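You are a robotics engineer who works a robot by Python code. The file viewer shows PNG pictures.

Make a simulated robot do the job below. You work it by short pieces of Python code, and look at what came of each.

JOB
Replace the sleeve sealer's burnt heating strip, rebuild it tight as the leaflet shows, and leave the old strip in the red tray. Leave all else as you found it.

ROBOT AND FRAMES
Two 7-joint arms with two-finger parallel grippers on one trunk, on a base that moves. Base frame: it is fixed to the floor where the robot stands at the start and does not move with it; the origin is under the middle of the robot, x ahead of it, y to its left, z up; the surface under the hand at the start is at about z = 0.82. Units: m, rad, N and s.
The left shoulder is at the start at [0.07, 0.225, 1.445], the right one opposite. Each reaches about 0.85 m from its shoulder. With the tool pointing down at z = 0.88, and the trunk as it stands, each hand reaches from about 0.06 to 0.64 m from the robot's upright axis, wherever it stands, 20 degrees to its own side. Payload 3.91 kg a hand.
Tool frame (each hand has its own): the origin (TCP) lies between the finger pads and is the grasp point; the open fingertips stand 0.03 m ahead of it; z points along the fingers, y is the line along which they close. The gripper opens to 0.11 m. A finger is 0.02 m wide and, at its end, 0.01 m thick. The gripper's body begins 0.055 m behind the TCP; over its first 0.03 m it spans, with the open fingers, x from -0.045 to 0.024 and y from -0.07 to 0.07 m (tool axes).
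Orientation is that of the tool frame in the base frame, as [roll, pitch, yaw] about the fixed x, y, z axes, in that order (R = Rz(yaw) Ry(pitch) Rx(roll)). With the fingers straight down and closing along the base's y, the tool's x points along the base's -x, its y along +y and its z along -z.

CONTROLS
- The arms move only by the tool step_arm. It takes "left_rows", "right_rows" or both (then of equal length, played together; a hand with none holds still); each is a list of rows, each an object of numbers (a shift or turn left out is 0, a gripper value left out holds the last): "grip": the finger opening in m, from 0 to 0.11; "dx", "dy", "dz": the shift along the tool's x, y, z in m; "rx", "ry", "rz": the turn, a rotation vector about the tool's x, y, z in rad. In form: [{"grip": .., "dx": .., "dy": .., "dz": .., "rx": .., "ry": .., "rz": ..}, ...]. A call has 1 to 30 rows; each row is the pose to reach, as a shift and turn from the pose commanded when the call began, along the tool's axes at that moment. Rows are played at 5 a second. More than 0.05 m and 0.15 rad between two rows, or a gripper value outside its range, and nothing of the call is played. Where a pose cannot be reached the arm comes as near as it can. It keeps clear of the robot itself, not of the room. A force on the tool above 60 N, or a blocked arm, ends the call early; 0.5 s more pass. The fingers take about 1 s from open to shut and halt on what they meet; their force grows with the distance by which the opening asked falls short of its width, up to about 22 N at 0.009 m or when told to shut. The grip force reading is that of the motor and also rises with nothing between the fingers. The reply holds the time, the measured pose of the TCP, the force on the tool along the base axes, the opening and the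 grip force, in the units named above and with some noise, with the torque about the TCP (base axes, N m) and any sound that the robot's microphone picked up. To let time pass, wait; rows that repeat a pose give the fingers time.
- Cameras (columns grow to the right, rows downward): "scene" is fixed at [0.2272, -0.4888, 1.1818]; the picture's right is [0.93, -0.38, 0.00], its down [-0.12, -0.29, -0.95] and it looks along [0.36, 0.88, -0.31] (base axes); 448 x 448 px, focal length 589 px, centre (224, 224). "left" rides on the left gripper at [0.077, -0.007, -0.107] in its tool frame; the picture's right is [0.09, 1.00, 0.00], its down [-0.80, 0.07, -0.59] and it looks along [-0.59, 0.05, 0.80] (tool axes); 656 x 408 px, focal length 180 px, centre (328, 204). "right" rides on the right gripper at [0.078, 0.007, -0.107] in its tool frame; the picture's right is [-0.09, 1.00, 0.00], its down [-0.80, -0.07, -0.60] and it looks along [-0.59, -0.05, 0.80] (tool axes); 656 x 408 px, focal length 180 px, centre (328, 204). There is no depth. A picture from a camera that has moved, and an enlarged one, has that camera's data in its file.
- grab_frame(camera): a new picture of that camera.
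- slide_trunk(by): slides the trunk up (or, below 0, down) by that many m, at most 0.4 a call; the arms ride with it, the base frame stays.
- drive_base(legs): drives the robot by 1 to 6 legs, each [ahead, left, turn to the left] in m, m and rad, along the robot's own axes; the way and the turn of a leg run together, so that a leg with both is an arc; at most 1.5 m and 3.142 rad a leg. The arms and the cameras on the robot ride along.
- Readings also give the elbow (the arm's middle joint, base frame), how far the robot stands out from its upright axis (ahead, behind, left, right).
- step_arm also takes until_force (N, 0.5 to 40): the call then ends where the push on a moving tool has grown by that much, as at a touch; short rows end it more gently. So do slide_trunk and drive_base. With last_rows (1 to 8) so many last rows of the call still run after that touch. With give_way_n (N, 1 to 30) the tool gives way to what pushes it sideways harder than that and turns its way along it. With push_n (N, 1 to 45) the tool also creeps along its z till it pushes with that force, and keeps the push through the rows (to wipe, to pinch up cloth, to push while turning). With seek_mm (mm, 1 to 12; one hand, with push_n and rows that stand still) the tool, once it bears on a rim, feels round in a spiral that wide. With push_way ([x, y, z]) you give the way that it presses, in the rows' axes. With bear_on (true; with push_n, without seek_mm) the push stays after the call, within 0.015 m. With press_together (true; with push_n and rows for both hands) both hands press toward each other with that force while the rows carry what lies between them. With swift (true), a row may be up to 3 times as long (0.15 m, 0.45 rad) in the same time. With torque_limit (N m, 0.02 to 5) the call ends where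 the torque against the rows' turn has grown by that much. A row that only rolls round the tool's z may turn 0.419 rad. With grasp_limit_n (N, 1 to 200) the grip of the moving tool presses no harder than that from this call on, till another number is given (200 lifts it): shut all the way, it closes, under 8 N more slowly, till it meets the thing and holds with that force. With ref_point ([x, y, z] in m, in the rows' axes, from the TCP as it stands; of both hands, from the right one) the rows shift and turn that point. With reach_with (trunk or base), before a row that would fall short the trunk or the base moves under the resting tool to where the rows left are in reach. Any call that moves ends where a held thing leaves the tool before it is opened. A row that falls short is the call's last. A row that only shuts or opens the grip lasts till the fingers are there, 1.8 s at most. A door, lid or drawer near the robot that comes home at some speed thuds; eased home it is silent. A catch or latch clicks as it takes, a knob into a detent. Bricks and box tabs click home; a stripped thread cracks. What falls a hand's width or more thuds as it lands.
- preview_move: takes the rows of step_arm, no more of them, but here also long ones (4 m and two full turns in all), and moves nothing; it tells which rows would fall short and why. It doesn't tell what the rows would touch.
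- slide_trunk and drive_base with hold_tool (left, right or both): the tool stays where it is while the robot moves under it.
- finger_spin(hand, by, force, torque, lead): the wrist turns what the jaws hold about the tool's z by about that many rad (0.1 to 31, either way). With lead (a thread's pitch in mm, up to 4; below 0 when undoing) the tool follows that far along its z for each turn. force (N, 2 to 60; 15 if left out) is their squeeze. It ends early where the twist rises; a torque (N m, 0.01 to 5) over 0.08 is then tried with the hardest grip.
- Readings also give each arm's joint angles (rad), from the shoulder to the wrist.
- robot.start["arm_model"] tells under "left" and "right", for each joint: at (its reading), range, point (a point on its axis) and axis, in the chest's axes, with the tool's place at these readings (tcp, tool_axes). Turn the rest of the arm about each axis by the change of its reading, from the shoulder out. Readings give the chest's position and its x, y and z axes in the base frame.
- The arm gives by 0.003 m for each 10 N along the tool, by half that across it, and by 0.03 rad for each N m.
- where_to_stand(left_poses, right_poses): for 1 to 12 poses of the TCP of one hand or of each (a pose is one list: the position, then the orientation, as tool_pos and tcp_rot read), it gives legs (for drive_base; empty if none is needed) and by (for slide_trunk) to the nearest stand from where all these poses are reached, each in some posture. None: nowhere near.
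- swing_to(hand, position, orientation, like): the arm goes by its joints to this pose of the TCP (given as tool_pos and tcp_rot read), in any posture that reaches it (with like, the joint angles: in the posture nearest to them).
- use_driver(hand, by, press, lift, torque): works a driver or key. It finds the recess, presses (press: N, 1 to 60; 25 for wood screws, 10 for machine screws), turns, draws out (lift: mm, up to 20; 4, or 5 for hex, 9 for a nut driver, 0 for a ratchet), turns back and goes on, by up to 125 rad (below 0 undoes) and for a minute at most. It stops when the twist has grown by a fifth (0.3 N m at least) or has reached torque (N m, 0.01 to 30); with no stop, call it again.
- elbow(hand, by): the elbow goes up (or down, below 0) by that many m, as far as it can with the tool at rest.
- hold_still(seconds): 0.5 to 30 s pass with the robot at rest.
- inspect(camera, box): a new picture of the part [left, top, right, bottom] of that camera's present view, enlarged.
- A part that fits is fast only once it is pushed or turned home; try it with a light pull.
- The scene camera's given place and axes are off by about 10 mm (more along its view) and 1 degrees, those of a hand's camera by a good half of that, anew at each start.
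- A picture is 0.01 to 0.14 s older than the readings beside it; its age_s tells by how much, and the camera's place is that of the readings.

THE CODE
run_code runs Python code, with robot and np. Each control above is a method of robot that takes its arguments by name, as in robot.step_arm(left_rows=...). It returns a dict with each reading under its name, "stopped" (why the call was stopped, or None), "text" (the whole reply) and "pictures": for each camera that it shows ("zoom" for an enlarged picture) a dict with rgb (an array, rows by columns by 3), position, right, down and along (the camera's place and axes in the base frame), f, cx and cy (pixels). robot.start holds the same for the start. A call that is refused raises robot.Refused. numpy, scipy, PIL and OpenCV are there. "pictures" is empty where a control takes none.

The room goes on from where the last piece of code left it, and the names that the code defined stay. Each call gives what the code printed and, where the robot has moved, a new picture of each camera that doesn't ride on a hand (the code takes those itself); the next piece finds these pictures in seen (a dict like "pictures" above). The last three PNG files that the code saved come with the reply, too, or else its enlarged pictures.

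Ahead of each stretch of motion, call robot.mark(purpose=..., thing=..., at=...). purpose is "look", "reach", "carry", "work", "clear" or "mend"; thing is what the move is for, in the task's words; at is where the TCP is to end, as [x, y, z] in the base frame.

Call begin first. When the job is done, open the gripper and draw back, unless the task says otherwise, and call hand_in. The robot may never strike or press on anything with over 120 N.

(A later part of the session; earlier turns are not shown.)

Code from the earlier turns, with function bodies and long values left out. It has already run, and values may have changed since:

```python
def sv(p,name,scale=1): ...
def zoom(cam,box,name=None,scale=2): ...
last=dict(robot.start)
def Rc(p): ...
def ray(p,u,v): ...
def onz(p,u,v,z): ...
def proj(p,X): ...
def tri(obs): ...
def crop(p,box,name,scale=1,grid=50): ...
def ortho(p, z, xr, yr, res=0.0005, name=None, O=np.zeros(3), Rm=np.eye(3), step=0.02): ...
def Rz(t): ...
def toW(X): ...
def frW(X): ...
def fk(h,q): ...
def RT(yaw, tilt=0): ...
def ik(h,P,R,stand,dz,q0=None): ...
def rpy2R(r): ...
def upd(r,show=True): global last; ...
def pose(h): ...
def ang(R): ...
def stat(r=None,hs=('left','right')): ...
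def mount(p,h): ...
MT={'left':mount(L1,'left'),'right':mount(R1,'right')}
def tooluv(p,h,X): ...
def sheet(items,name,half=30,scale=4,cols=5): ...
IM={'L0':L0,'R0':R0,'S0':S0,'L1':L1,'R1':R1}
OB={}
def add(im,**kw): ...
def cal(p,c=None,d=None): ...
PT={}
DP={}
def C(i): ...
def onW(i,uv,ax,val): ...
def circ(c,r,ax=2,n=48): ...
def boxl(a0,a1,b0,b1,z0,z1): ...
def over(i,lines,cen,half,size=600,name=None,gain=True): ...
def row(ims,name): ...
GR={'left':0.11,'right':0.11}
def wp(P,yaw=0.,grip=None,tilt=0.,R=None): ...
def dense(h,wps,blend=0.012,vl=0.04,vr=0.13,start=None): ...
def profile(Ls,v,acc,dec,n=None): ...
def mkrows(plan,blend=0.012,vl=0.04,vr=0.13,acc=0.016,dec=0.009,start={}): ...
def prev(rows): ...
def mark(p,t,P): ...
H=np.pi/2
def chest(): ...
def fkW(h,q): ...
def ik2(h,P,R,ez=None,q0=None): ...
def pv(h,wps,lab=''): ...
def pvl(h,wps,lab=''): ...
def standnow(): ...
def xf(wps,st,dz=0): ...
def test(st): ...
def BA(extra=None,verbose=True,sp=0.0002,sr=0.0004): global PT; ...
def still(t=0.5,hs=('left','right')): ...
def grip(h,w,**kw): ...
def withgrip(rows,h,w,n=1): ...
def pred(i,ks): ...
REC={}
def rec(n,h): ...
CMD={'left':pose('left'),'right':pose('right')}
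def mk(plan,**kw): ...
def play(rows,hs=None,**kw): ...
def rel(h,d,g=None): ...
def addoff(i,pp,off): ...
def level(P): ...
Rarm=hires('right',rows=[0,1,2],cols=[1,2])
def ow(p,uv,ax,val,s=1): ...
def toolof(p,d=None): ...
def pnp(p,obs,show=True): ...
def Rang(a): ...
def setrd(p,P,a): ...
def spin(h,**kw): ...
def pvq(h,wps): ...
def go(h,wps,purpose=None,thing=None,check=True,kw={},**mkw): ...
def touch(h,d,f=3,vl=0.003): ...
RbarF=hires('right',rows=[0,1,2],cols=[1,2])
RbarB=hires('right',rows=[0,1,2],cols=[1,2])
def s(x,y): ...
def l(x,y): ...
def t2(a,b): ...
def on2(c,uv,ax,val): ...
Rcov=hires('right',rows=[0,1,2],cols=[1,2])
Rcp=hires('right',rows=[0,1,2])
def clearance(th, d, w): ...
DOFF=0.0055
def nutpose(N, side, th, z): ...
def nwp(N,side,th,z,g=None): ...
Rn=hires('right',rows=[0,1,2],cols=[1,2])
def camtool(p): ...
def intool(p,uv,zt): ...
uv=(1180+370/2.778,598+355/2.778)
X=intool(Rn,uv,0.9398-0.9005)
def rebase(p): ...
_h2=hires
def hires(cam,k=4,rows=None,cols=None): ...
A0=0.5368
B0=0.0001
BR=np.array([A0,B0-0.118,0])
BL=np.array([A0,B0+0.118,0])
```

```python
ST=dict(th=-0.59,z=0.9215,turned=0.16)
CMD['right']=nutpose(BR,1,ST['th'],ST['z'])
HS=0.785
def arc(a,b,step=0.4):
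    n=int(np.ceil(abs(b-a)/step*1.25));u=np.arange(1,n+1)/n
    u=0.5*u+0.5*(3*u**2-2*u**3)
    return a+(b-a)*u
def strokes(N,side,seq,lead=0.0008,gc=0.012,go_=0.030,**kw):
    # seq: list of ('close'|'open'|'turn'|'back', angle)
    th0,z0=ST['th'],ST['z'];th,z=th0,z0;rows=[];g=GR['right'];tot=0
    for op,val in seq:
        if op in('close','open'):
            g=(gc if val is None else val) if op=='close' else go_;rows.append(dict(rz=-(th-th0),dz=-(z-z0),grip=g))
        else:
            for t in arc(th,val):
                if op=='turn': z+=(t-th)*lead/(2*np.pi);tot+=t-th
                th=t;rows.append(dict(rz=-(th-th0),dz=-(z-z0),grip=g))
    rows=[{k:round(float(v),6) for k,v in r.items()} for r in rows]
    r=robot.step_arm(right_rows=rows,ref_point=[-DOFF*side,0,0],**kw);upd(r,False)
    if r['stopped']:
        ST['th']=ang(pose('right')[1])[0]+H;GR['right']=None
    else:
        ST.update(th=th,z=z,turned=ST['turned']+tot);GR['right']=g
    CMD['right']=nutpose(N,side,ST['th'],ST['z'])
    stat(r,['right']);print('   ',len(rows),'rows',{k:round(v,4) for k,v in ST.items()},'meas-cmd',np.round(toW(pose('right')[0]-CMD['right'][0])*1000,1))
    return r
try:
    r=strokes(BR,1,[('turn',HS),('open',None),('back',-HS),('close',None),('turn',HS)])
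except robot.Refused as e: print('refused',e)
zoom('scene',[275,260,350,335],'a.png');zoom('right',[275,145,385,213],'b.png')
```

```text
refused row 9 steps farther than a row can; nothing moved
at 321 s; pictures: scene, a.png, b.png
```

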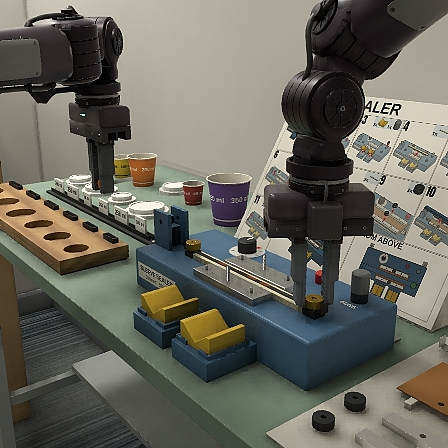

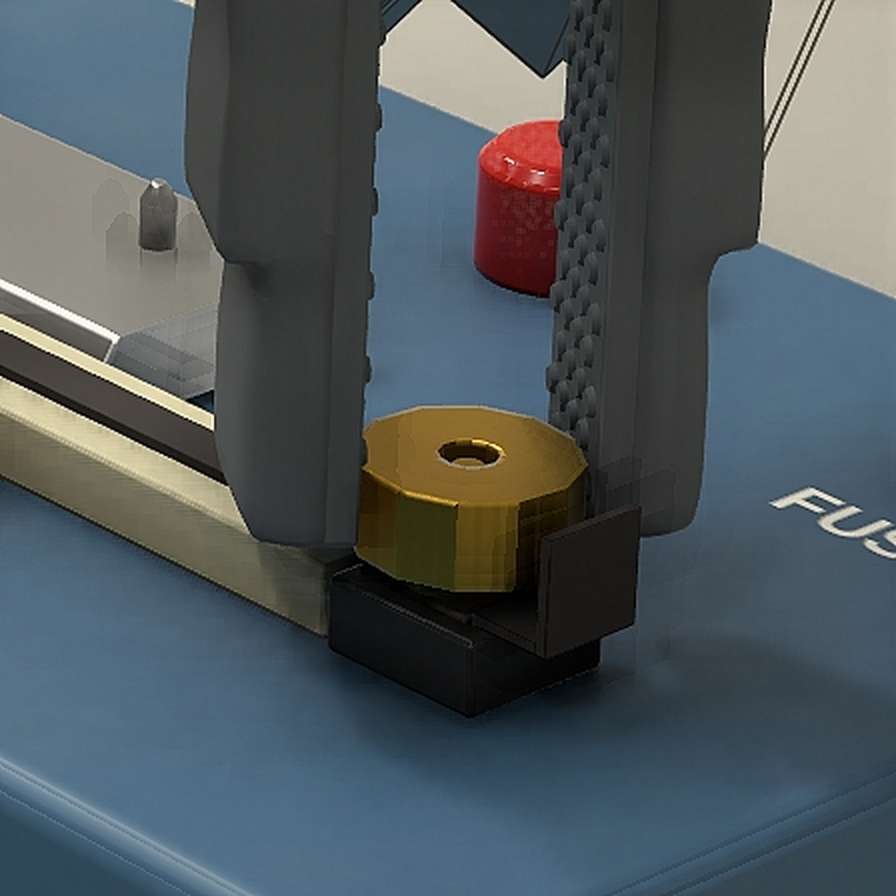

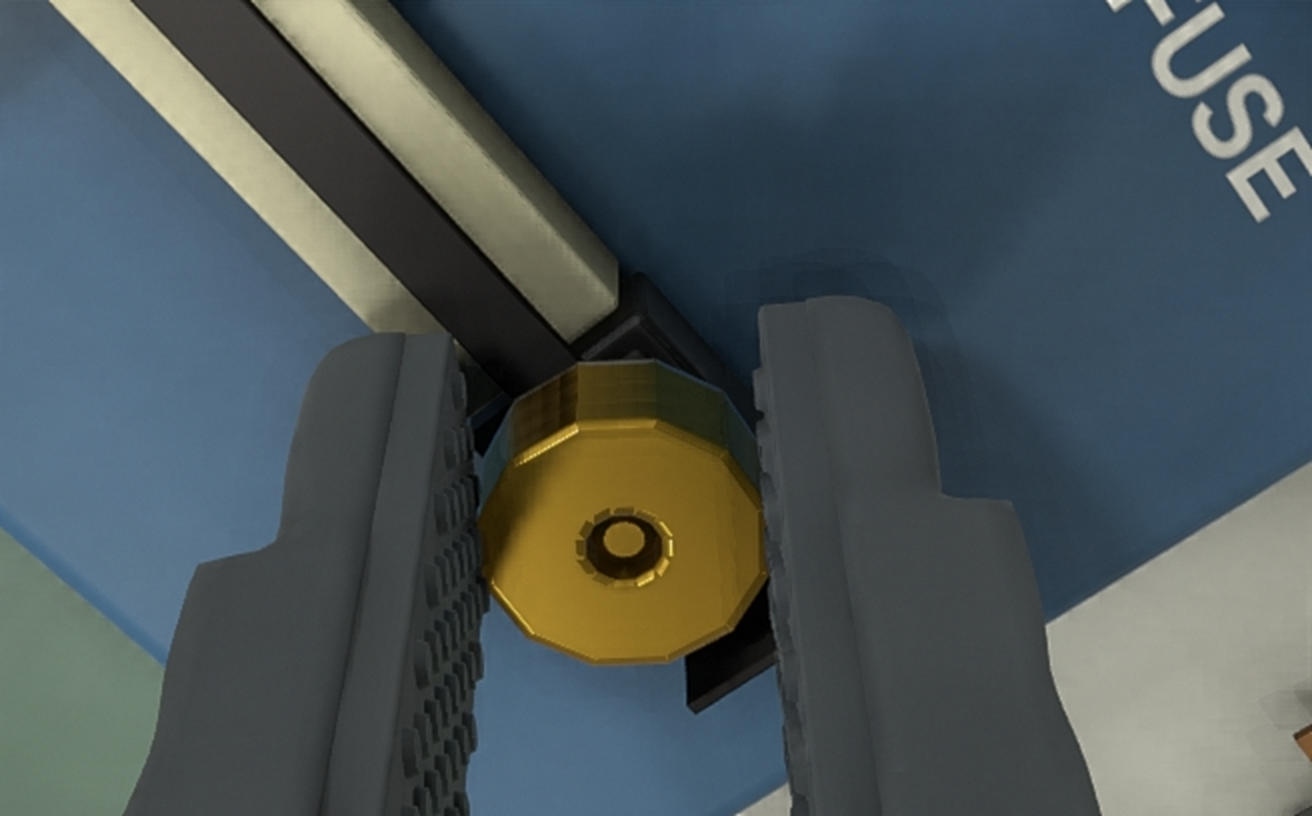

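```python
def arc(a,b,step=0.33):
    n=max(1,int(np.ceil(abs(b-a)/step*1.24)));u=np.arange(1,n+1)/n
    return a+(b-a)*(0.5*u+0.5*(3*u**2-2*u**3))
r=strokes(BR,1,[('turn',HS),('open',None),('back',-HS),('close',None),('turn',HS)])
zoom('scene',[275,260,350,335],'a.png');zoom('right',[275,145,385,213],'b.png')
```

```text
t 326.4 stopped: None
right joints allow a turn about the tool's z of: [6.109, -0.698]
right W [ 0.5323 -0.1128  0.9241] ang [-0.784  -0.0024 -0.0032] F [ 2.5 -3.4  0.2] T [-0.   -0.12 -0.05] w 0.0207 gf 20.4 q [ 1.27  0.5  -2.1   1.68 -0.92 -0.34 -2.49]
    20 rows {'th': np.float64(0.785), 'z': np.float64(0.9219), 'turned': np.float64(3.105)} meas-cmd [-0.6  1.2  2.2]
at 326 s; pictures: scene, a.png, b.png
```

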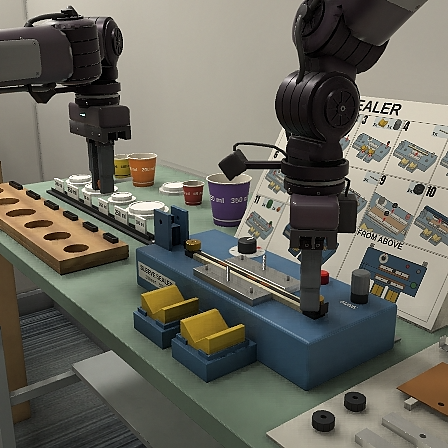

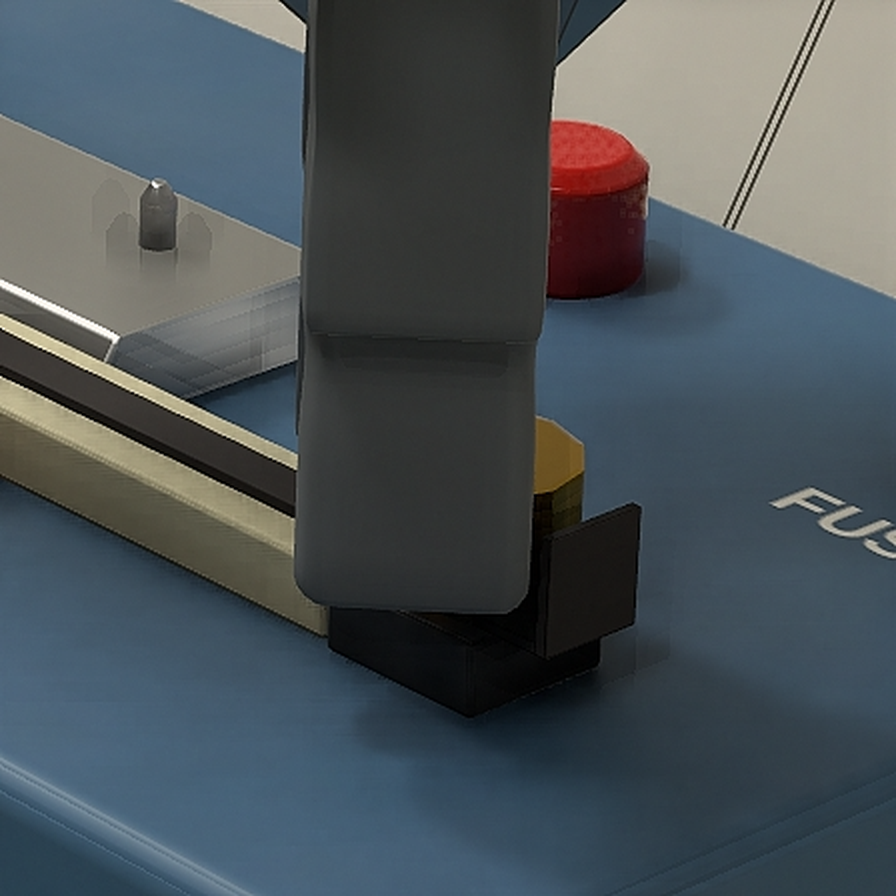

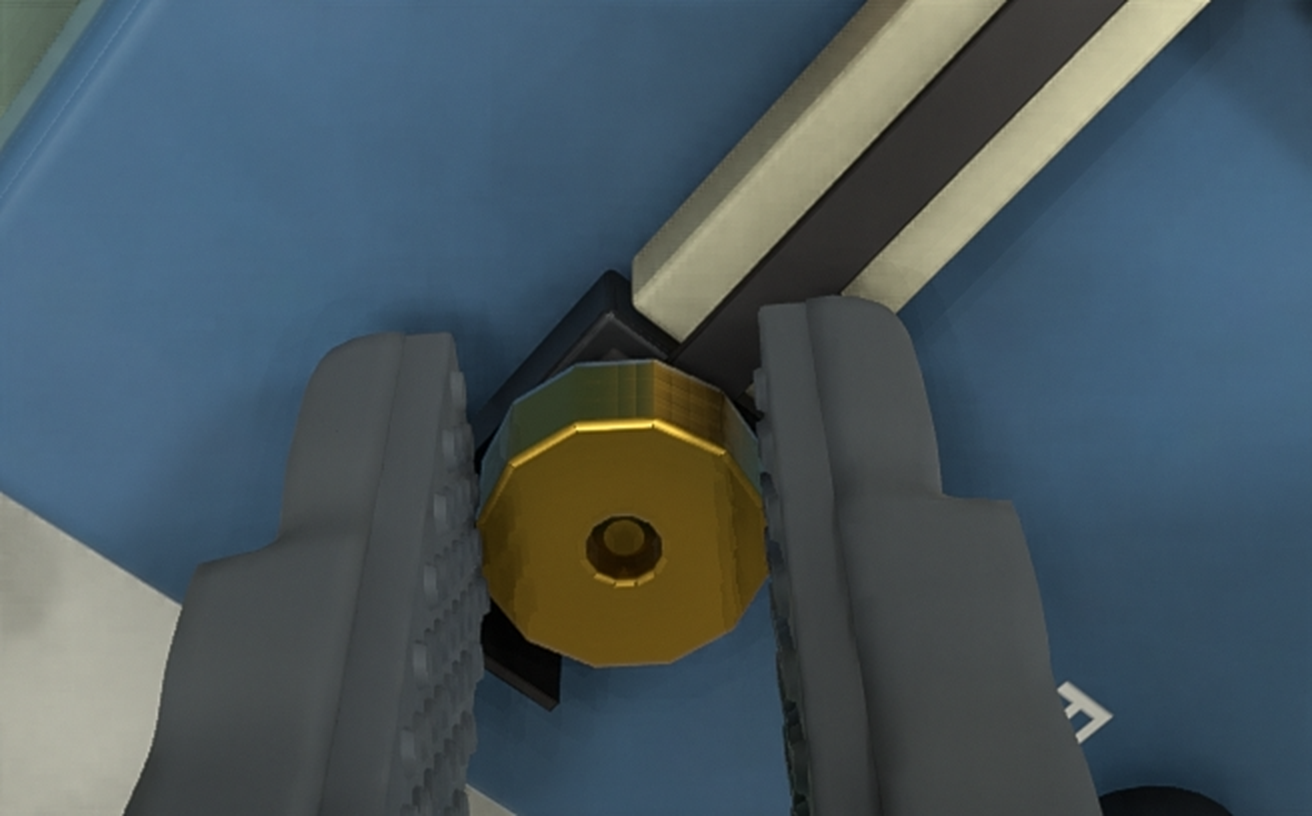

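```python
UNDO=[('open',None),('back',-HS),('close',None),('turn',HS)]
for i in range(5):
    r=strokes(BR,1,UNDO*2)
    if r['stopped'] or np.linalg.norm(r['right_ft_force'])>12: break
zoom('scene',[275,260,350,335],'a.png');zoom('right',[275,145,385,213],'b.png')
```

```text
t 334.6 stopped: None
right joints allow a turn about the tool's z of: [6.109, -0.698]
right W [ 0.5329 -0.1135  0.9245] ang [-0.779   0.0003  0.0025] F [ 1.1 -1.7  0.3] T [ 0.01 -0.02 -0.01] w 0.0206 gf 19.8 q [ 1.26  0.52 -2.09  1.69 -0.92 -0.34 -2.51]
    28 rows {'th': np.float64(0.785), 'z': np.float64(0.9223), 'turned': np.float64(6.245)} meas-cmd [0.  0.5 2.2]
t 343.3 stopped: None
right joints allow a turn about the tool's z of: [6.109, -0.698]
right W [ 0.5338 -0.1142  0.9234] ang [-0.781   0.0033  0.001 ] F [ 2.1 -0.5 -0.4] T [ 0.07 -0.01  0.02] w 0.0206 gf 19.9 q [ 1.26  0.52 -2.1   1.69 -0.92 -0.34 -2.51]
    28 rows {'th': np.float64(0.785), 'z': np.float64(0.9227), 'turned': np.float64(9.385)} meas-cmd [ 0.9 -0.2  0.7]
t 351.7 stopped: None
right joints allow a turn about the tool's z of: [6.109, -0.698]
right W [ 0.5337 -0.113   0.9257] ang [-0.784  -0.001  -0.0032] F [ 3.4 -2.7  2.5] T [-0.1  -0.02  0.04] w 0.0206 gf 19.3 q [ 1.26  0.52 -2.08  1.69 -0.93 -0.35 -2.51]
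    28 rows {'th': np.float64(0.785), 'z': np.float64(0.9231), 'turned': np.float64(12.525)} meas-cmd [0.8 1.  2.6]
t 360.1 stopped: None
right joints allow a turn about the tool's z of: [6.109, -0.698]
right W [ 0.5338 -0.1131  0.9254] ang [-0.781  -0.0003 -0.0025] F [ 2.1 -2.   1.1] T [-0.1  -0.07  0.  ] w 0.0206 gf 20.1 q [ 1.26  0.51 -2.09  1.69 -0.92 -0.34 -2.5 ]
    28 rows {'th': np.float64(0.785), 'z': np.float64(0.9235), 'turned': np.float64(15.665)} meas-cmd [0.9 0.9 1.9]
t 368.5 stopped: None
right joints allow a turn about the tool's z of: [6.109, -0.698]
right W [ 0.5329 -0.1142  0.9251] ang [-0.781  -0.0026 -0.0031] F [ 1.3 -2.8  2.2] T [-0.01 -0.05 -0.02] w 0.0206 gf 19.6 q [ 1.26  0.52 -2.08  1.69 -0.94 -0.35 -2.51]
    28 rows {'th': np.float64(0.785), 'z': np.float64(0.9239), 'turned': np.float64(18.805)} meas-cmd [-0.1 -0.2  1.2]
at 368 s; pictures: scene, a.png, b.png
```

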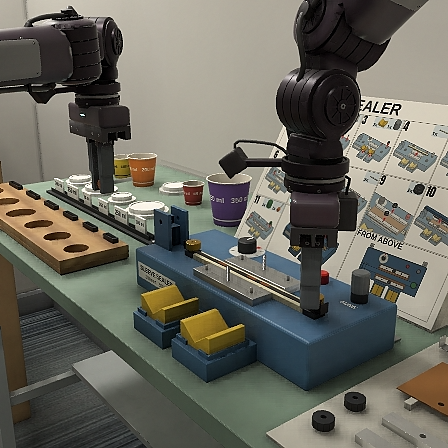

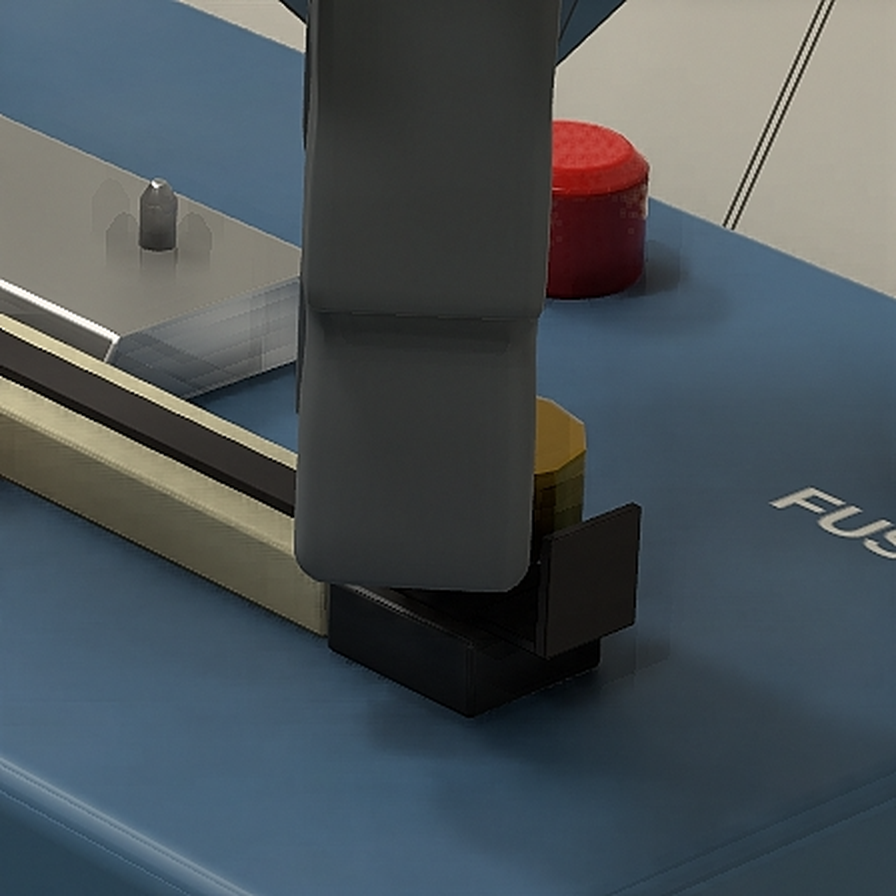

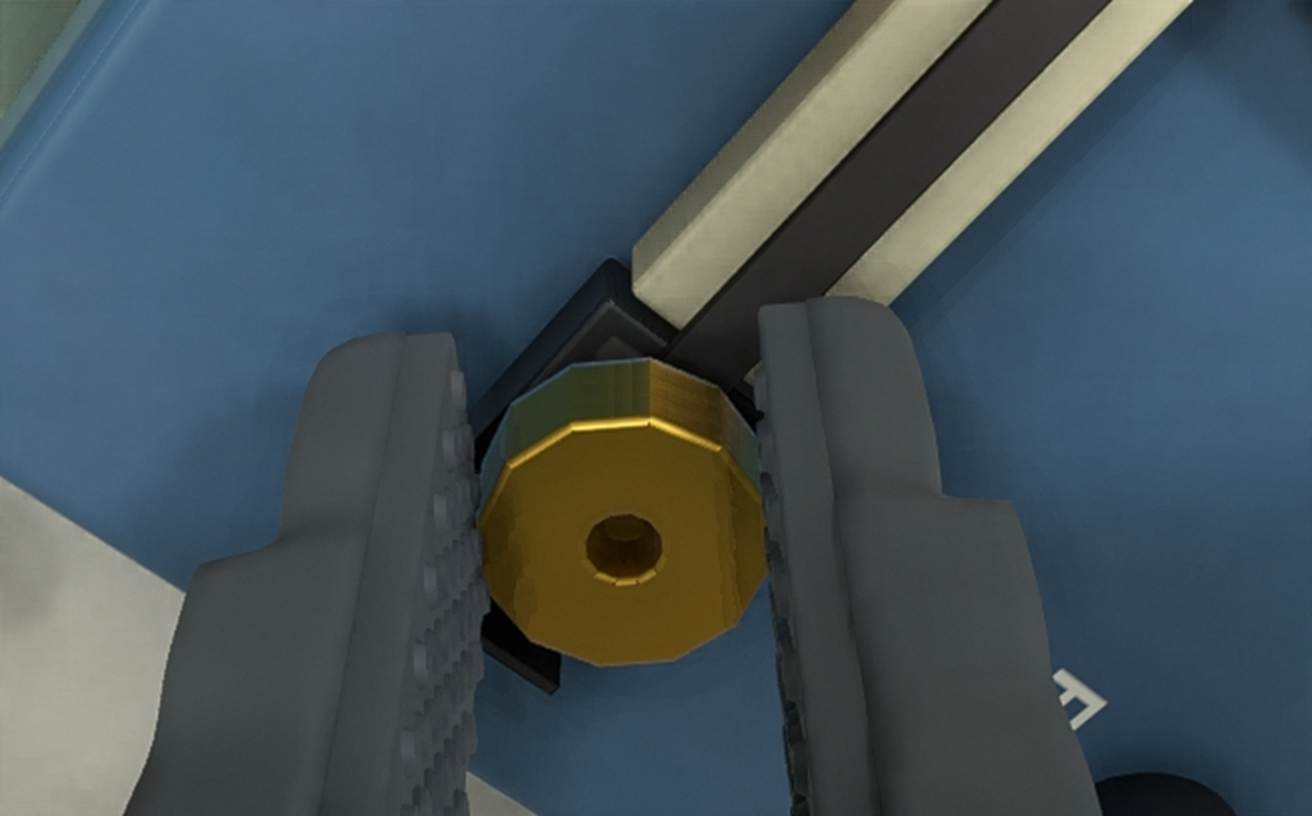

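```python
for n in(2,2,1):
    r=strokes(BR,1,UNDO*n)
    if r['stopped'] or np.linalg.norm(r['right_ft_force'])>12: break
rec('brassRoff','right')
r=play(mk({'right':[rel('right',[0,0,0.016])]},vl=0.004,acc=0.001,dec=0.004),until_force=6)
zoom('scene',[275,260,350,335],'a.png');zoom('right',[275,145,385,213],'b.png')
```

```text
t 376.7 stopped: None
right joints allow a turn about the tool's z of: [6.109, -0.698]
right W [ 0.5326 -0.1141  0.9254] ang [-0.781  -0.0025  0.0011] F [ 2.4 -0.2  0.1] T [ 0.04 -0.06 -0.02] w 0.0206 gf 19.5 q [ 1.25  0.52 -2.07  1.69 -0.94 -0.35 -2.52]
    28 rows {'th': np.float64(0.785), 'z': np.float64(0.9243), 'turned': np.float64(21.945)} meas-cmd [-0.3 -0.1  1.1]
t 385.1 stopped: None
right joints allow a turn about the tool's z of: [6.109, -0.698]
right W [ 0.5335 -0.1153  0.9274] ang [-0.786  -0.0018  0.0004] F [1.5 0.1 1.6] T [-0.02 -0.06 -0.01] w 0.0206 gf 19.3 q [ 1.26  0.52 -2.08  1.7  -0.93 -0.35 -2.5 ]
    28 rows {'th': np.float64(0.785), 'z': np.float64(0.9247), 'turned': np.float64(25.085)} meas-cmd [ 0.6 -1.2  2.7]
t 389.9 stopped: None
right joints allow a turn about the tool's z of: [5.934, -0.698]
right W [ 0.5332 -0.1154  0.9278] ang [-0.784  -0.0018  0.0004] F [ 1.8  0.1 -0.7] T [-0.03 -0.06  0.05] w 0.0206 gf 19.6 q [ 1.26  0.53 -2.07  1.7  -0.94 -0.35 -2.51]
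    14 rows {'th': np.float64(0.785), 'z': np.float64(0.9249), 'turned': np.float64(26.655)} meas-cmd [ 0.3 -1.4  2.9]
rec brassRoff [ 0.5332 -0.1154  0.9278] [-0.784  -0.0018  0.0004]
t 391.6 stopped: None
right joints allow a turn about the tool's z of: [5.76, -0.698]
right W [ 0.5301 -0.1146  0.9433] ang [-0.787   0.001   0.0032] F [ 0.6 -0.6 -0.6] T [0.01 0.01 0.  ] w 0.0206 gf 19.7 q [ 1.28  0.55 -2.06  1.74 -0.97 -0.35 -2.48]
  meas-cmd mm [-2.8 -0.6  2.4] mrad [ 3.2  1.  -1.2]
at 392 s; pictures: scene, a.png, b.png
```

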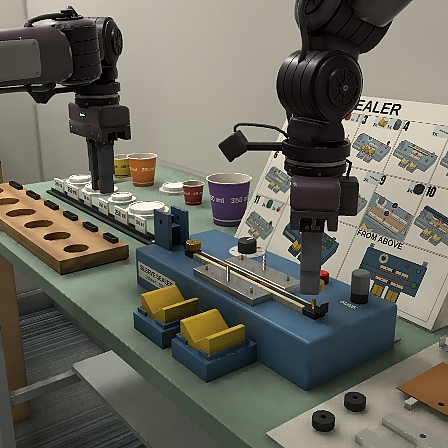

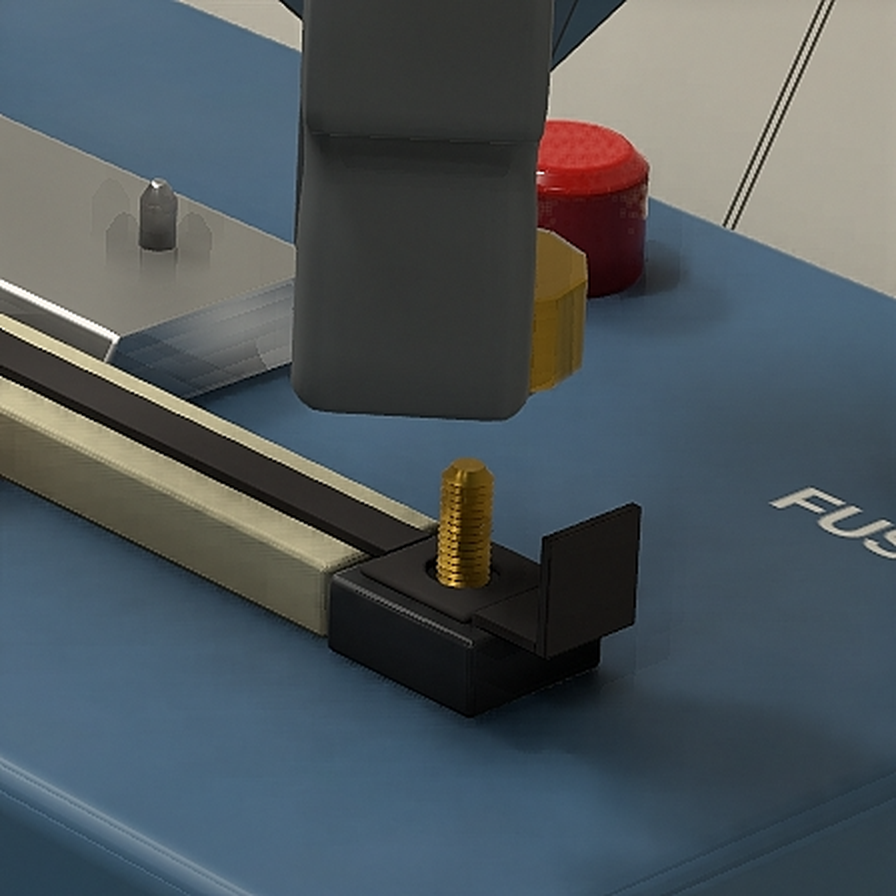

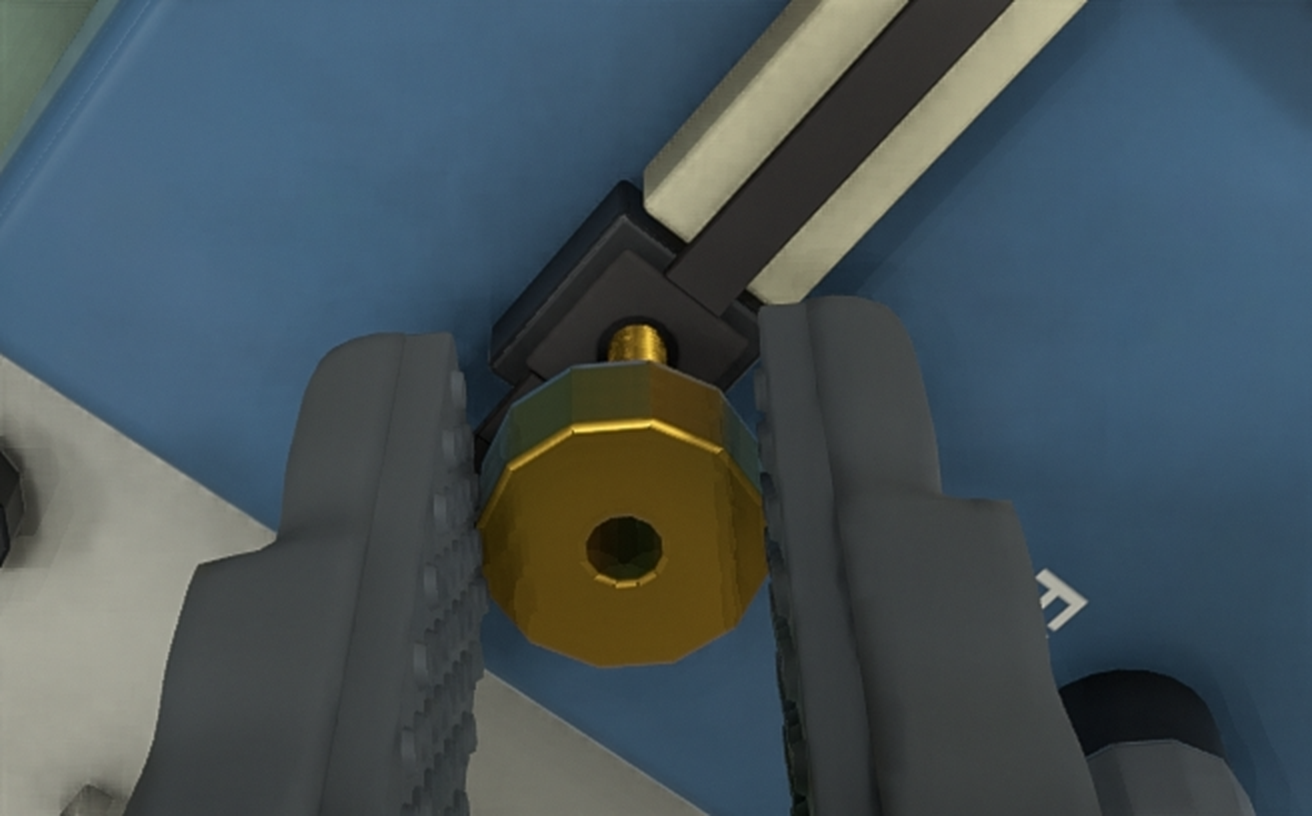

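```python
PBR=np.array([0.556,-0.204,0]);PBL=np.array([0.430,-0.262,0])
go('right',[nwp([0.545,-0.19],1,0.3,0.95),nwp(PBR,1,0,0.905),nwp(PBR,1,0,0.865)],'carry','right brass nut',blend=0.01,dec=0.006)
r=touch('right',[0,0,-0.012])
rec('brassRpark','right');zoom('scene',[340,320,448,448],'a.png')
if r['stopped'] and abs(REC['brassRpark'][0][2]-0.858)<0.003:
    mark('clear','right brass nut',REC['brassRpark'][0]+[0,0,0.08])
    grip('right',0.031)
    P=toW(CMD['right'][0])
    go('right',[wp([P[0],P[1],0.958],-H),wp([A0,-0.05,0.965],-H-0.4),nwp(BL,-1,-0.785,0.962),nwp(BL,-1,-0.785,0.938,0.030)],'reach','left brass nut',blend=0.01,dec=0.005)
    Rn2=hires('right',rows=[0,1,2],cols=[1,2]);crop(Rn2,[700,0,1950,1000],'c.png',1,100)
    row([over(Rn2,[circ(BL+[0,0,0.900],0.011),circ(BL+[0,0,0.900],0.0028)]+boxl(A0-.006,A0+.006,BL[1]+.0162,BL[1]+.0152,0.887,0.8988),BL+[0,0,0.9],0.03,700)],'b.png')
    print(toW(last['right_elbow']),toW(pose('left')[0]))
```

```text
t 394.5 stopped: None
right joints allow a turn about the tool's z of: [6.283, -1.222]
right W [ 0.5547 -0.1973  0.8671] ang [-1.566   0.0056 -0.    ] F [-0.9  1.1 -0.5] T [ 0.   -0.02  0.02] w 0.0206 gf 19.6 q [ 1.07  0.72 -2.01  1.56 -0.78 -0.36 -2.08]
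  meas-cmd mm [-1.3  1.2  2.1] mrad [-0.   5.6  4.8]
t 396.1 stopped: stopped in row 6 (right hand): the force on the tool changed by as much as was asked; the commanded pose now lies on the row's line, as far along as the tool got
right joints allow a turn about the tool's z of: [6.283, -1.222] | stopped in row 6 (right hand): the force on the tool changed by as much as was asked; the commanded pose now lies on the row's line, as far along as the tool got
right W [ 0.5551 -0.1985  0.86  ] ang [-1.566   0.0056 -0.    ] F [1.  0.2 0.1] T [-0.04  0.01  0.  ] w 0.0206 gf 20.1 q [ 1.06  0.7  -2.01  1.53 -0.77 -0.35 -2.09]
  meas-cmd mm [0. 0. 0.] mrad [0. 0. 0.]
rec brassRpark [ 0.5551 -0.1985  0.86  ] [-1.566   0.0056 -0.    ]
t 396.8 stopped: None
right joints allow a turn about the tool's z of: [6.283, -1.222]
right W [ 0.5564 -0.1975  0.8601] ang [-1.573   0.0076 -0.003 ] F [1.3 0.1 0.1] T [ 0.02 -0.01  0.01] w 0.0307 gf 0.1 q [ 1.06  0.7  -2.01  1.53 -0.77 -0.35 -2.08]
  meas-cmd mm [1.3 1.  0.1] mrad [-3.  2. -7.]
t 401.2 stopped: None
right joints allow a turn about the tool's z of: [3.84, -2.443]
right W [0.5335 0.115  0.9378] ang [-2.363  -0.0046 -0.0047] F [ 0.8 -0.3 -0.4] T [-0.02  0.01 -0.01] w 0.0307 gf 0.0 q [ 1.07 -0.17 -1.72  0.87 -1.2  -0.35 -1.04]
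  meas-cmd mm [ 0.6  0.8 -0.2] mrad [-4.7 -4.6 -7.2]
[ 0.4975 -0.1537  1.3056] [0.48   0.2797 0.981 ]
at 401 s; pictures: scene, a.png, c.png, b.png
```

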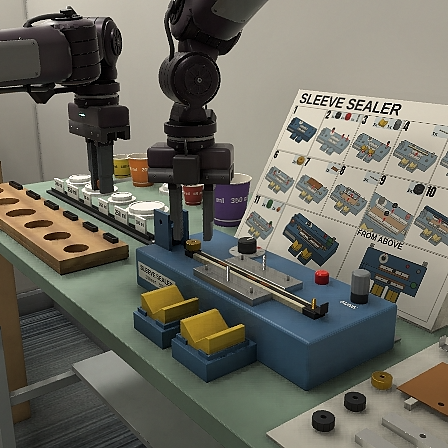

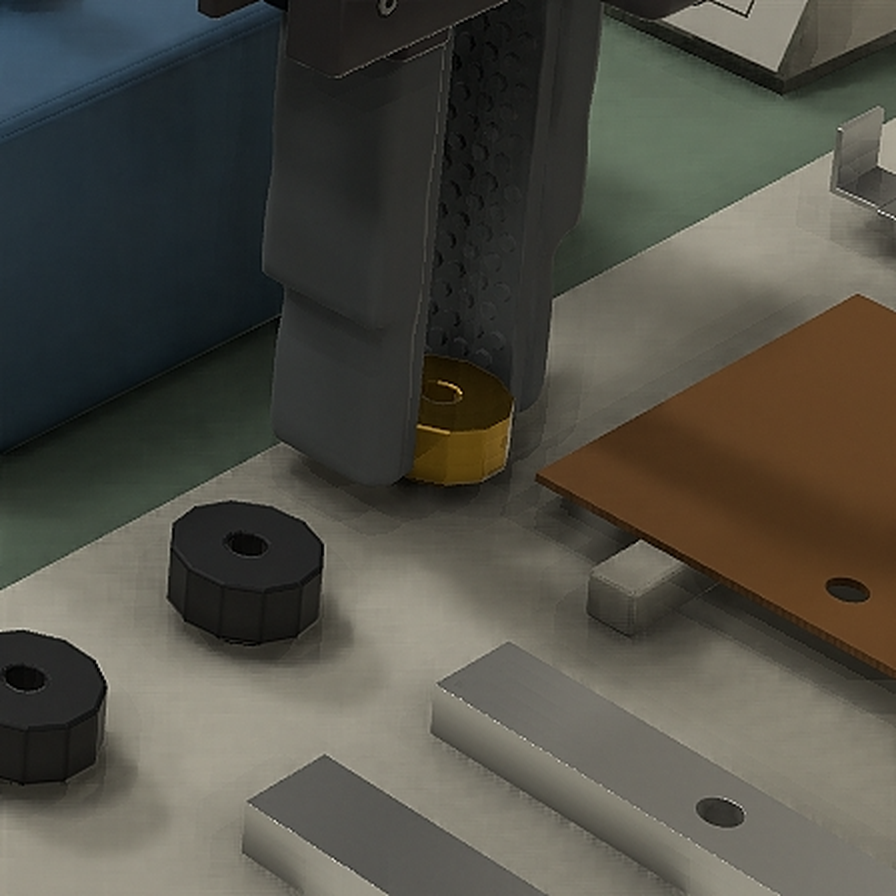

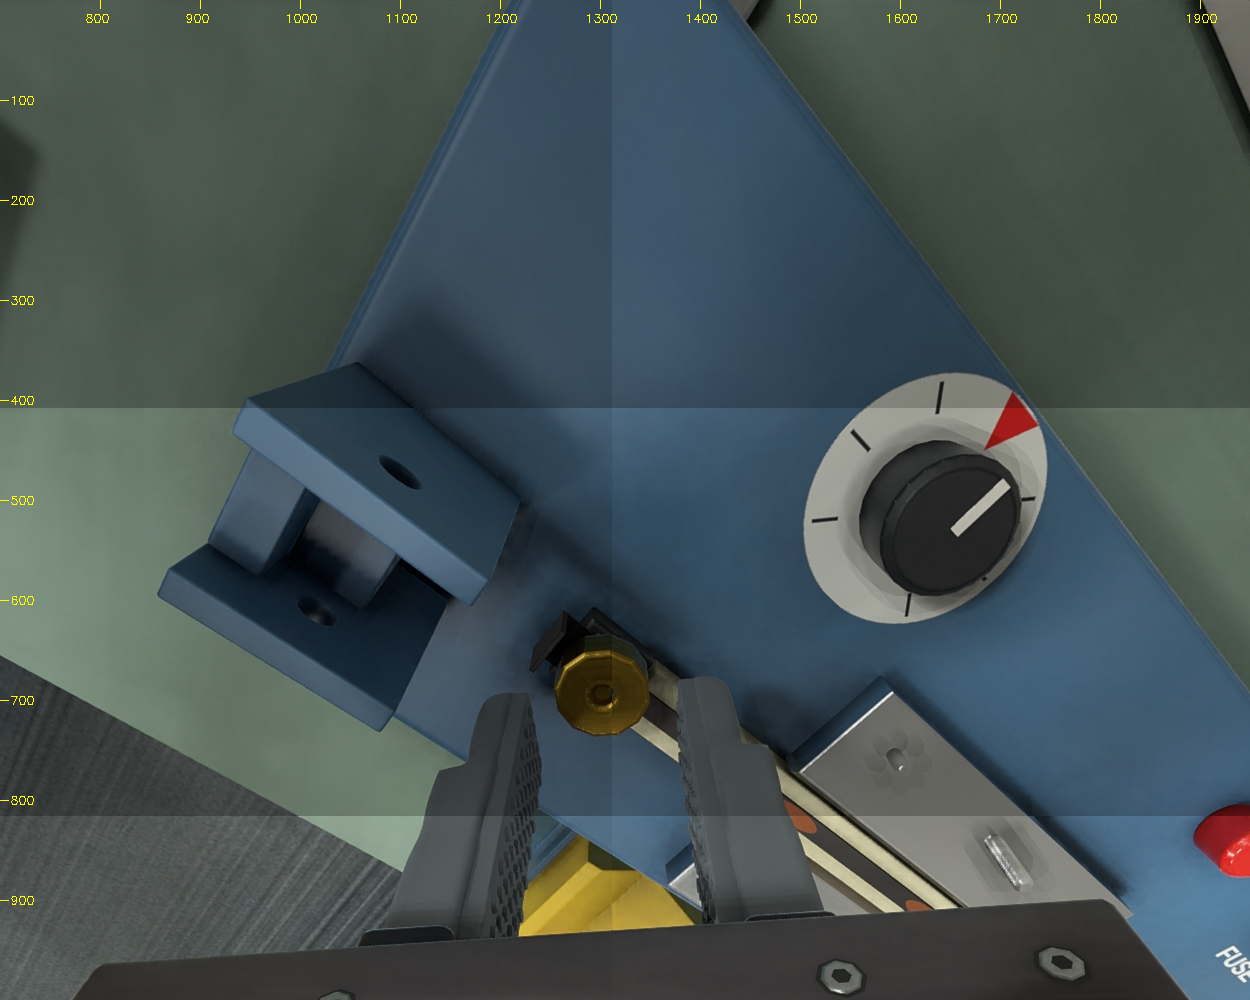

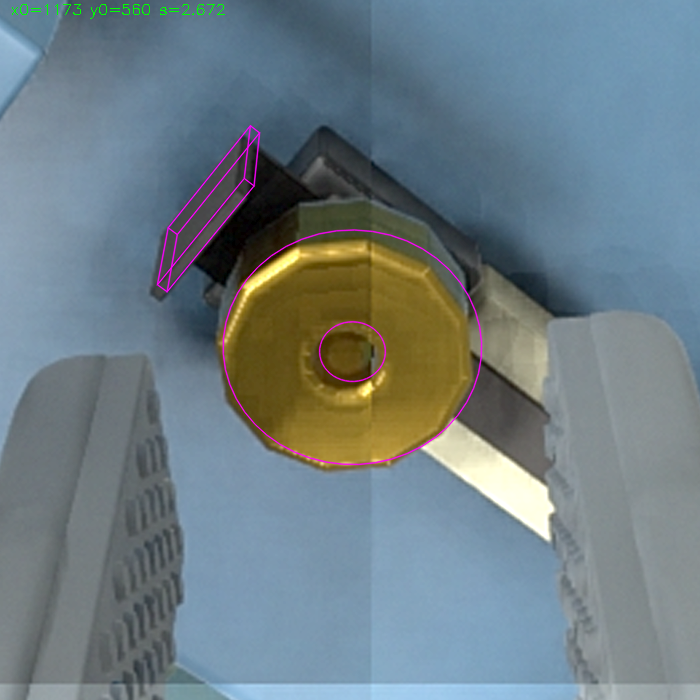

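```python
BLc=BL+[-0.0006,0,0]
go('right',[nwp(BLc,-1,-HS,0.9215,0.030)],'reach','left brass nut',dec=0.003,kw=dict(until_force=6))
assert not last['stopped']
ST=dict(th=-HS,z=0.9215,turned=0.)
mark('work','left brass nut',toW(nutpose(BLc,-1,HS,0.925)[0]))
r=strokes(BLc,-1,[('close',0.0),('turn',HS)]+UNDO)
zoom('scene',[160,205,235,280],'a.png');zoom('right',[275,135,385,203],'b.png')
```

```text
t 402.3 stopped: None
right joints allow a turn about the tool's z of: [3.665, -2.443]
right W [0.5336 0.1153 0.9216] ang [-2.362  -0.0032 -0.0047] F [-0.2  0.8  0.5] T [ 0.01 -0.01  0.  ] w 0.0307 gf 0.0 q [ 1.04 -0.2  -1.74  0.8  -1.16 -0.34 -1.08]
  meas-cmd mm [1.3 1.1 0.1] mrad [-4.7 -3.2 -6.2]
t 408.6 stopped: None
right joints allow a turn about the tool's z of: [5.061, -0.873]
right W [0.5405 0.1146 0.9223] ang [-0.79   -0.0004  0.0018] F [-3.7  1.   0.1] T [-0.03  0.04 -0.03] w 0.0206 gf 18.8 q [ 1.23 -0.26 -2.12  0.88 -1.01  0.01 -2.4 ]
    21 rows {'th': np.float64(0.785), 'z': np.float64(0.9219), 'turned': np.float64(3.14)} meas-cmd [0.4 0.4 0.4]
at 409 s; pictures: scene, a.png, b.png
```

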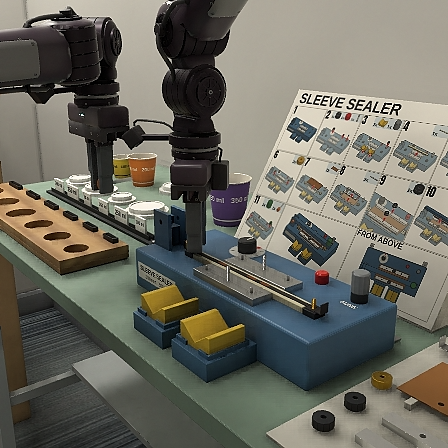

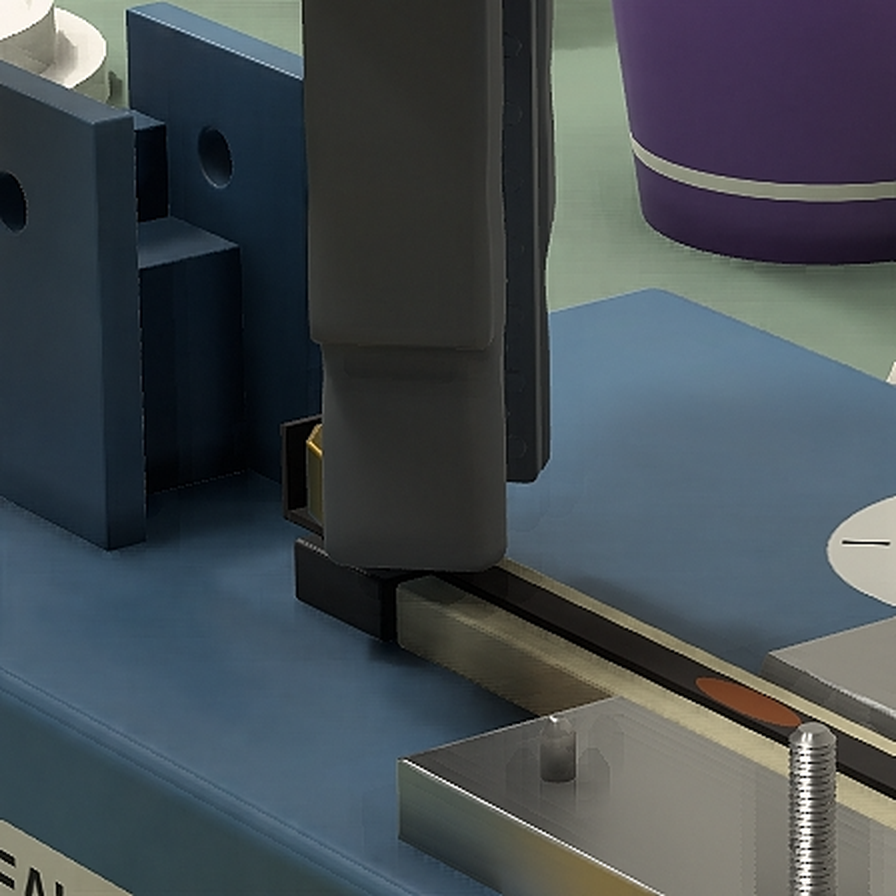

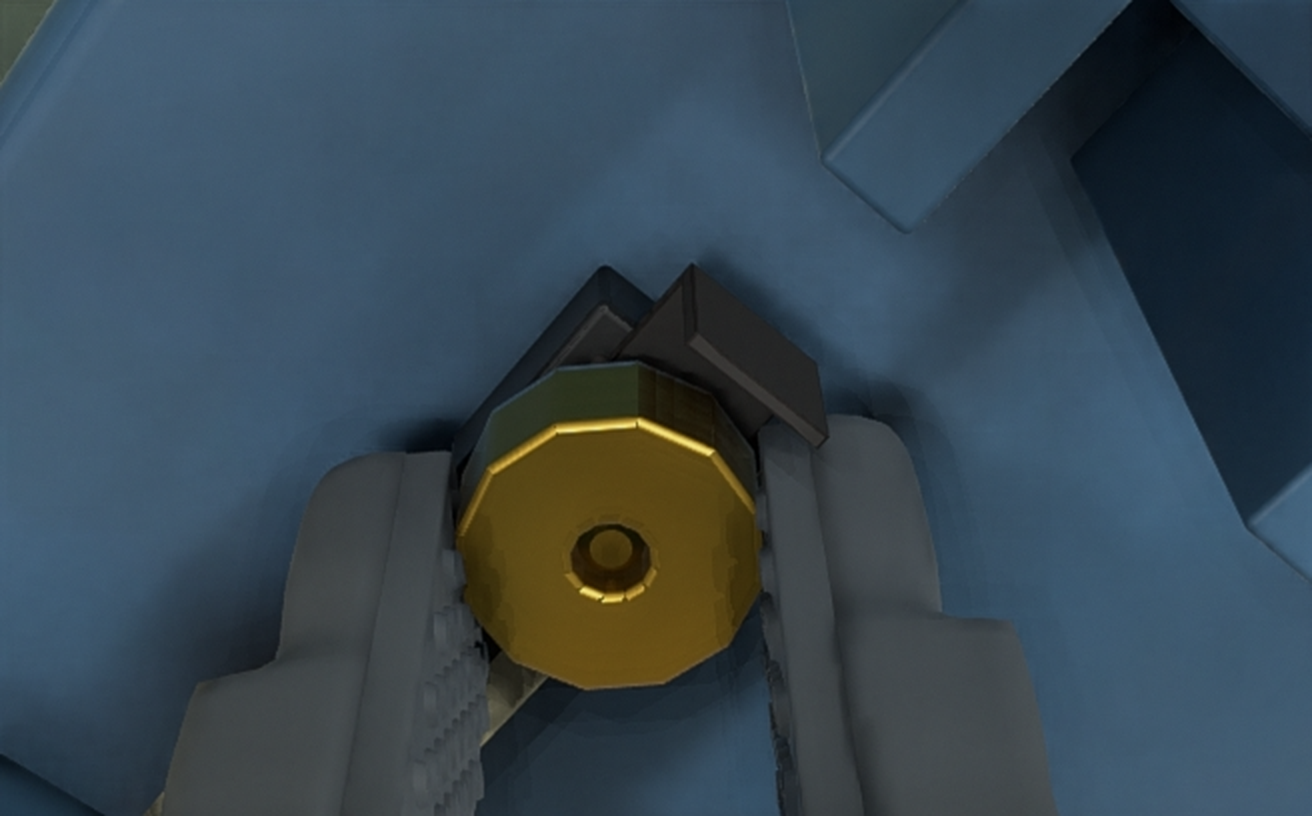

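```python
ok=True
for n in(2,2,2,2,2,2,2,1):
    r=strokes(BLc,-1,UNDO*n)
    if r['stopped'] or np.linalg.norm(r['right_ft_force'])>12: ok=False;break
if ok:
    rec('brassLoff','right')
    r=play(mk({'right':[rel('right',[0,0,0.018])]},vl=0.004,acc=0.001,dec=0.004),until_force=6)
zoom('scene',[160,205,235,280],'a.png');zoom('right',[275,135,385,203],'b.png')
```

```text
t 416.9 stopped: None
right joints allow a turn about the tool's z of: [5.061, -0.873]
right W [0.5401 0.115  0.9222] ang [-0.786  -0.0032 -0.001 ] F [-2.9  2.6  0.1] T [-0.01  0.11 -0.04] w 0.0206 gf 20.0 q [ 1.22 -0.26 -2.1   0.87 -1.02 -0.   -2.41]
    28 rows {'th': np.float64(0.785), 'z': np.float64(0.9223), 'turned': np.float64(6.28)} meas-cmd [-0.   0.8 -0.1]
t 425.1 stopped: None
right joints allow a turn about the tool's z of: [5.061, -0.873]
right W [0.5407 0.1143 0.9223] ang [-0.788   0.0003  0.0025] F [-1.1 -0.7  0.1] T [ 0.09 -0.06  0.01] w 0.0206 gf 19.8 q [ 1.23 -0.26 -2.11  0.88 -1.01  0.01 -2.4 ]
    28 rows {'th': np.float64(0.785), 'z': np.float64(0.9227), 'turned': np.float64(9.42)} meas-cmd [ 0.6  0.1 -0.4]
t 433.1 stopped: None
right joints allow a turn about the tool's z of: [5.061, -0.873]
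right W [0.5395 0.1148 0.923 ] ang [-0.785   0.0003  0.0025] F [-2.2  1.5 -0.1] T [ 0.08  0.07 -0.04] w 0.0206 gf 19.7 q [ 1.21 -0.26 -2.09  0.86 -1.02 -0.   -2.42]
    28 rows {'th': np.float64(0.785), 'z': np.float64(0.9231), 'turned': np.float64(12.56)} meas-cmd [-0.6  0.6 -0.1]
t 442.0 stopped: None
right joints allow a turn about the tool's z of: [5.061, -0.873]
right W [0.5397 0.1148 0.9233] ang [-0.784   0.0018 -0.0033] F [-2.  -1.  -0.3] T [0.03 0.03 0.04] w 0.0206 gf 19.5 q [ 1.22 -0.27 -2.11  0.86 -1.02  0.01 -2.41]
    28 rows {'th': np.float64(0.785), 'z': np.float64(0.9235), 'turned': np.float64(15.7)} meas-cmd [-0.4  0.6 -0.2]
t 450.4 stopped: None
right joints allow a turn about the tool's z of: [5.061, -0.873]
right W [0.5405 0.115  0.9233] ang [-0.789  -0.0024 -0.0047] F [-2.4  0.4  0.8] T [ 0.07  0.07 -0.03] w 0.0206 gf 19.8 q [ 1.22 -0.26 -2.1   0.86 -1.03 -0.   -2.41]
    28 rows {'th': np.float64(0.785), 'z': np.float64(0.9239), 'turned': np.float64(18.84)} meas-cmd [ 0.4  0.8 -0.6]
t 459.2 stopped: None
right joints allow a turn about the tool's z of: [5.061, -0.873]
right W [0.5399 0.1157 0.9258] ang [-0.791   0.0004 -0.0047] F [-2.1 -0.1  1.4] T [0.08 0.04 0.01] w 0.0206 gf 19.8 q [ 1.22 -0.25 -2.08  0.87 -1.04 -0.02 -2.42]
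    28 rows {'th': np.float64(0.785), 'z': np.float64(0.9243), 'turned': np.float64(21.98)} meas-cmd [-0.1  1.4  1.5]
t 467.6 stopped: None
right joints allow a turn about the tool's z of: [5.061, -0.873]
right W [0.5394 0.1158 0.9248] ang [-0.782   0.0033  0.0024] F [-3.8  1.2  0.4] T [ 0.11  0.07 -0.03] w 0.0206 gf 20.0 q [ 1.22 -0.25 -2.09  0.88 -1.03 -0.   -2.41]
    28 rows {'th': np.float64(0.785), 'z': np.float64(0.9247), 'turned': np.float64(25.12)} meas-cmd [-0.7  1.6  0.1]
t 472.4 stopped: None
right joints allow a turn about the tool's z of: [5.061, -0.873]
right W [0.5397 0.116  0.9245] ang [-0.781   0.0039 -0.0054] F [-3.4  0.   2.9] T [0.   0.11 0.02] w 0.0206 gf 20.1 q [ 1.22 -0.27 -2.11  0.86 -1.02  0.02 -2.41]
    14 rows {'th': np.float64(0.785), 'z': np.float64(0.9249), 'turned': np.float64(26.69)} meas-cmd [-0.4  1.8 -0.4]
rec brassLoff [0.5397 0.116  0.9245] [-0.781   0.0039 -0.0054]
t 474.7 stopped: None
right joints allow a turn about the tool's z of: [5.411, -0.873]
right W [0.5413 0.1155 0.9424] ang [-0.788  -0.0032  0.0004] F [ 0.4 -0.7  0. ] T [ 0.01 -0.02  0.01] w 0.0206 gf 19.3 q [ 1.27 -0.23 -2.08  0.95 -1.05 -0.01 -2.37]
  meas-cmd mm [ 1.3  1.3 -0.5] mrad [ 0.4 -3.2 -2.2]
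at 475 s; pictures: scene, a.png, b.png
```

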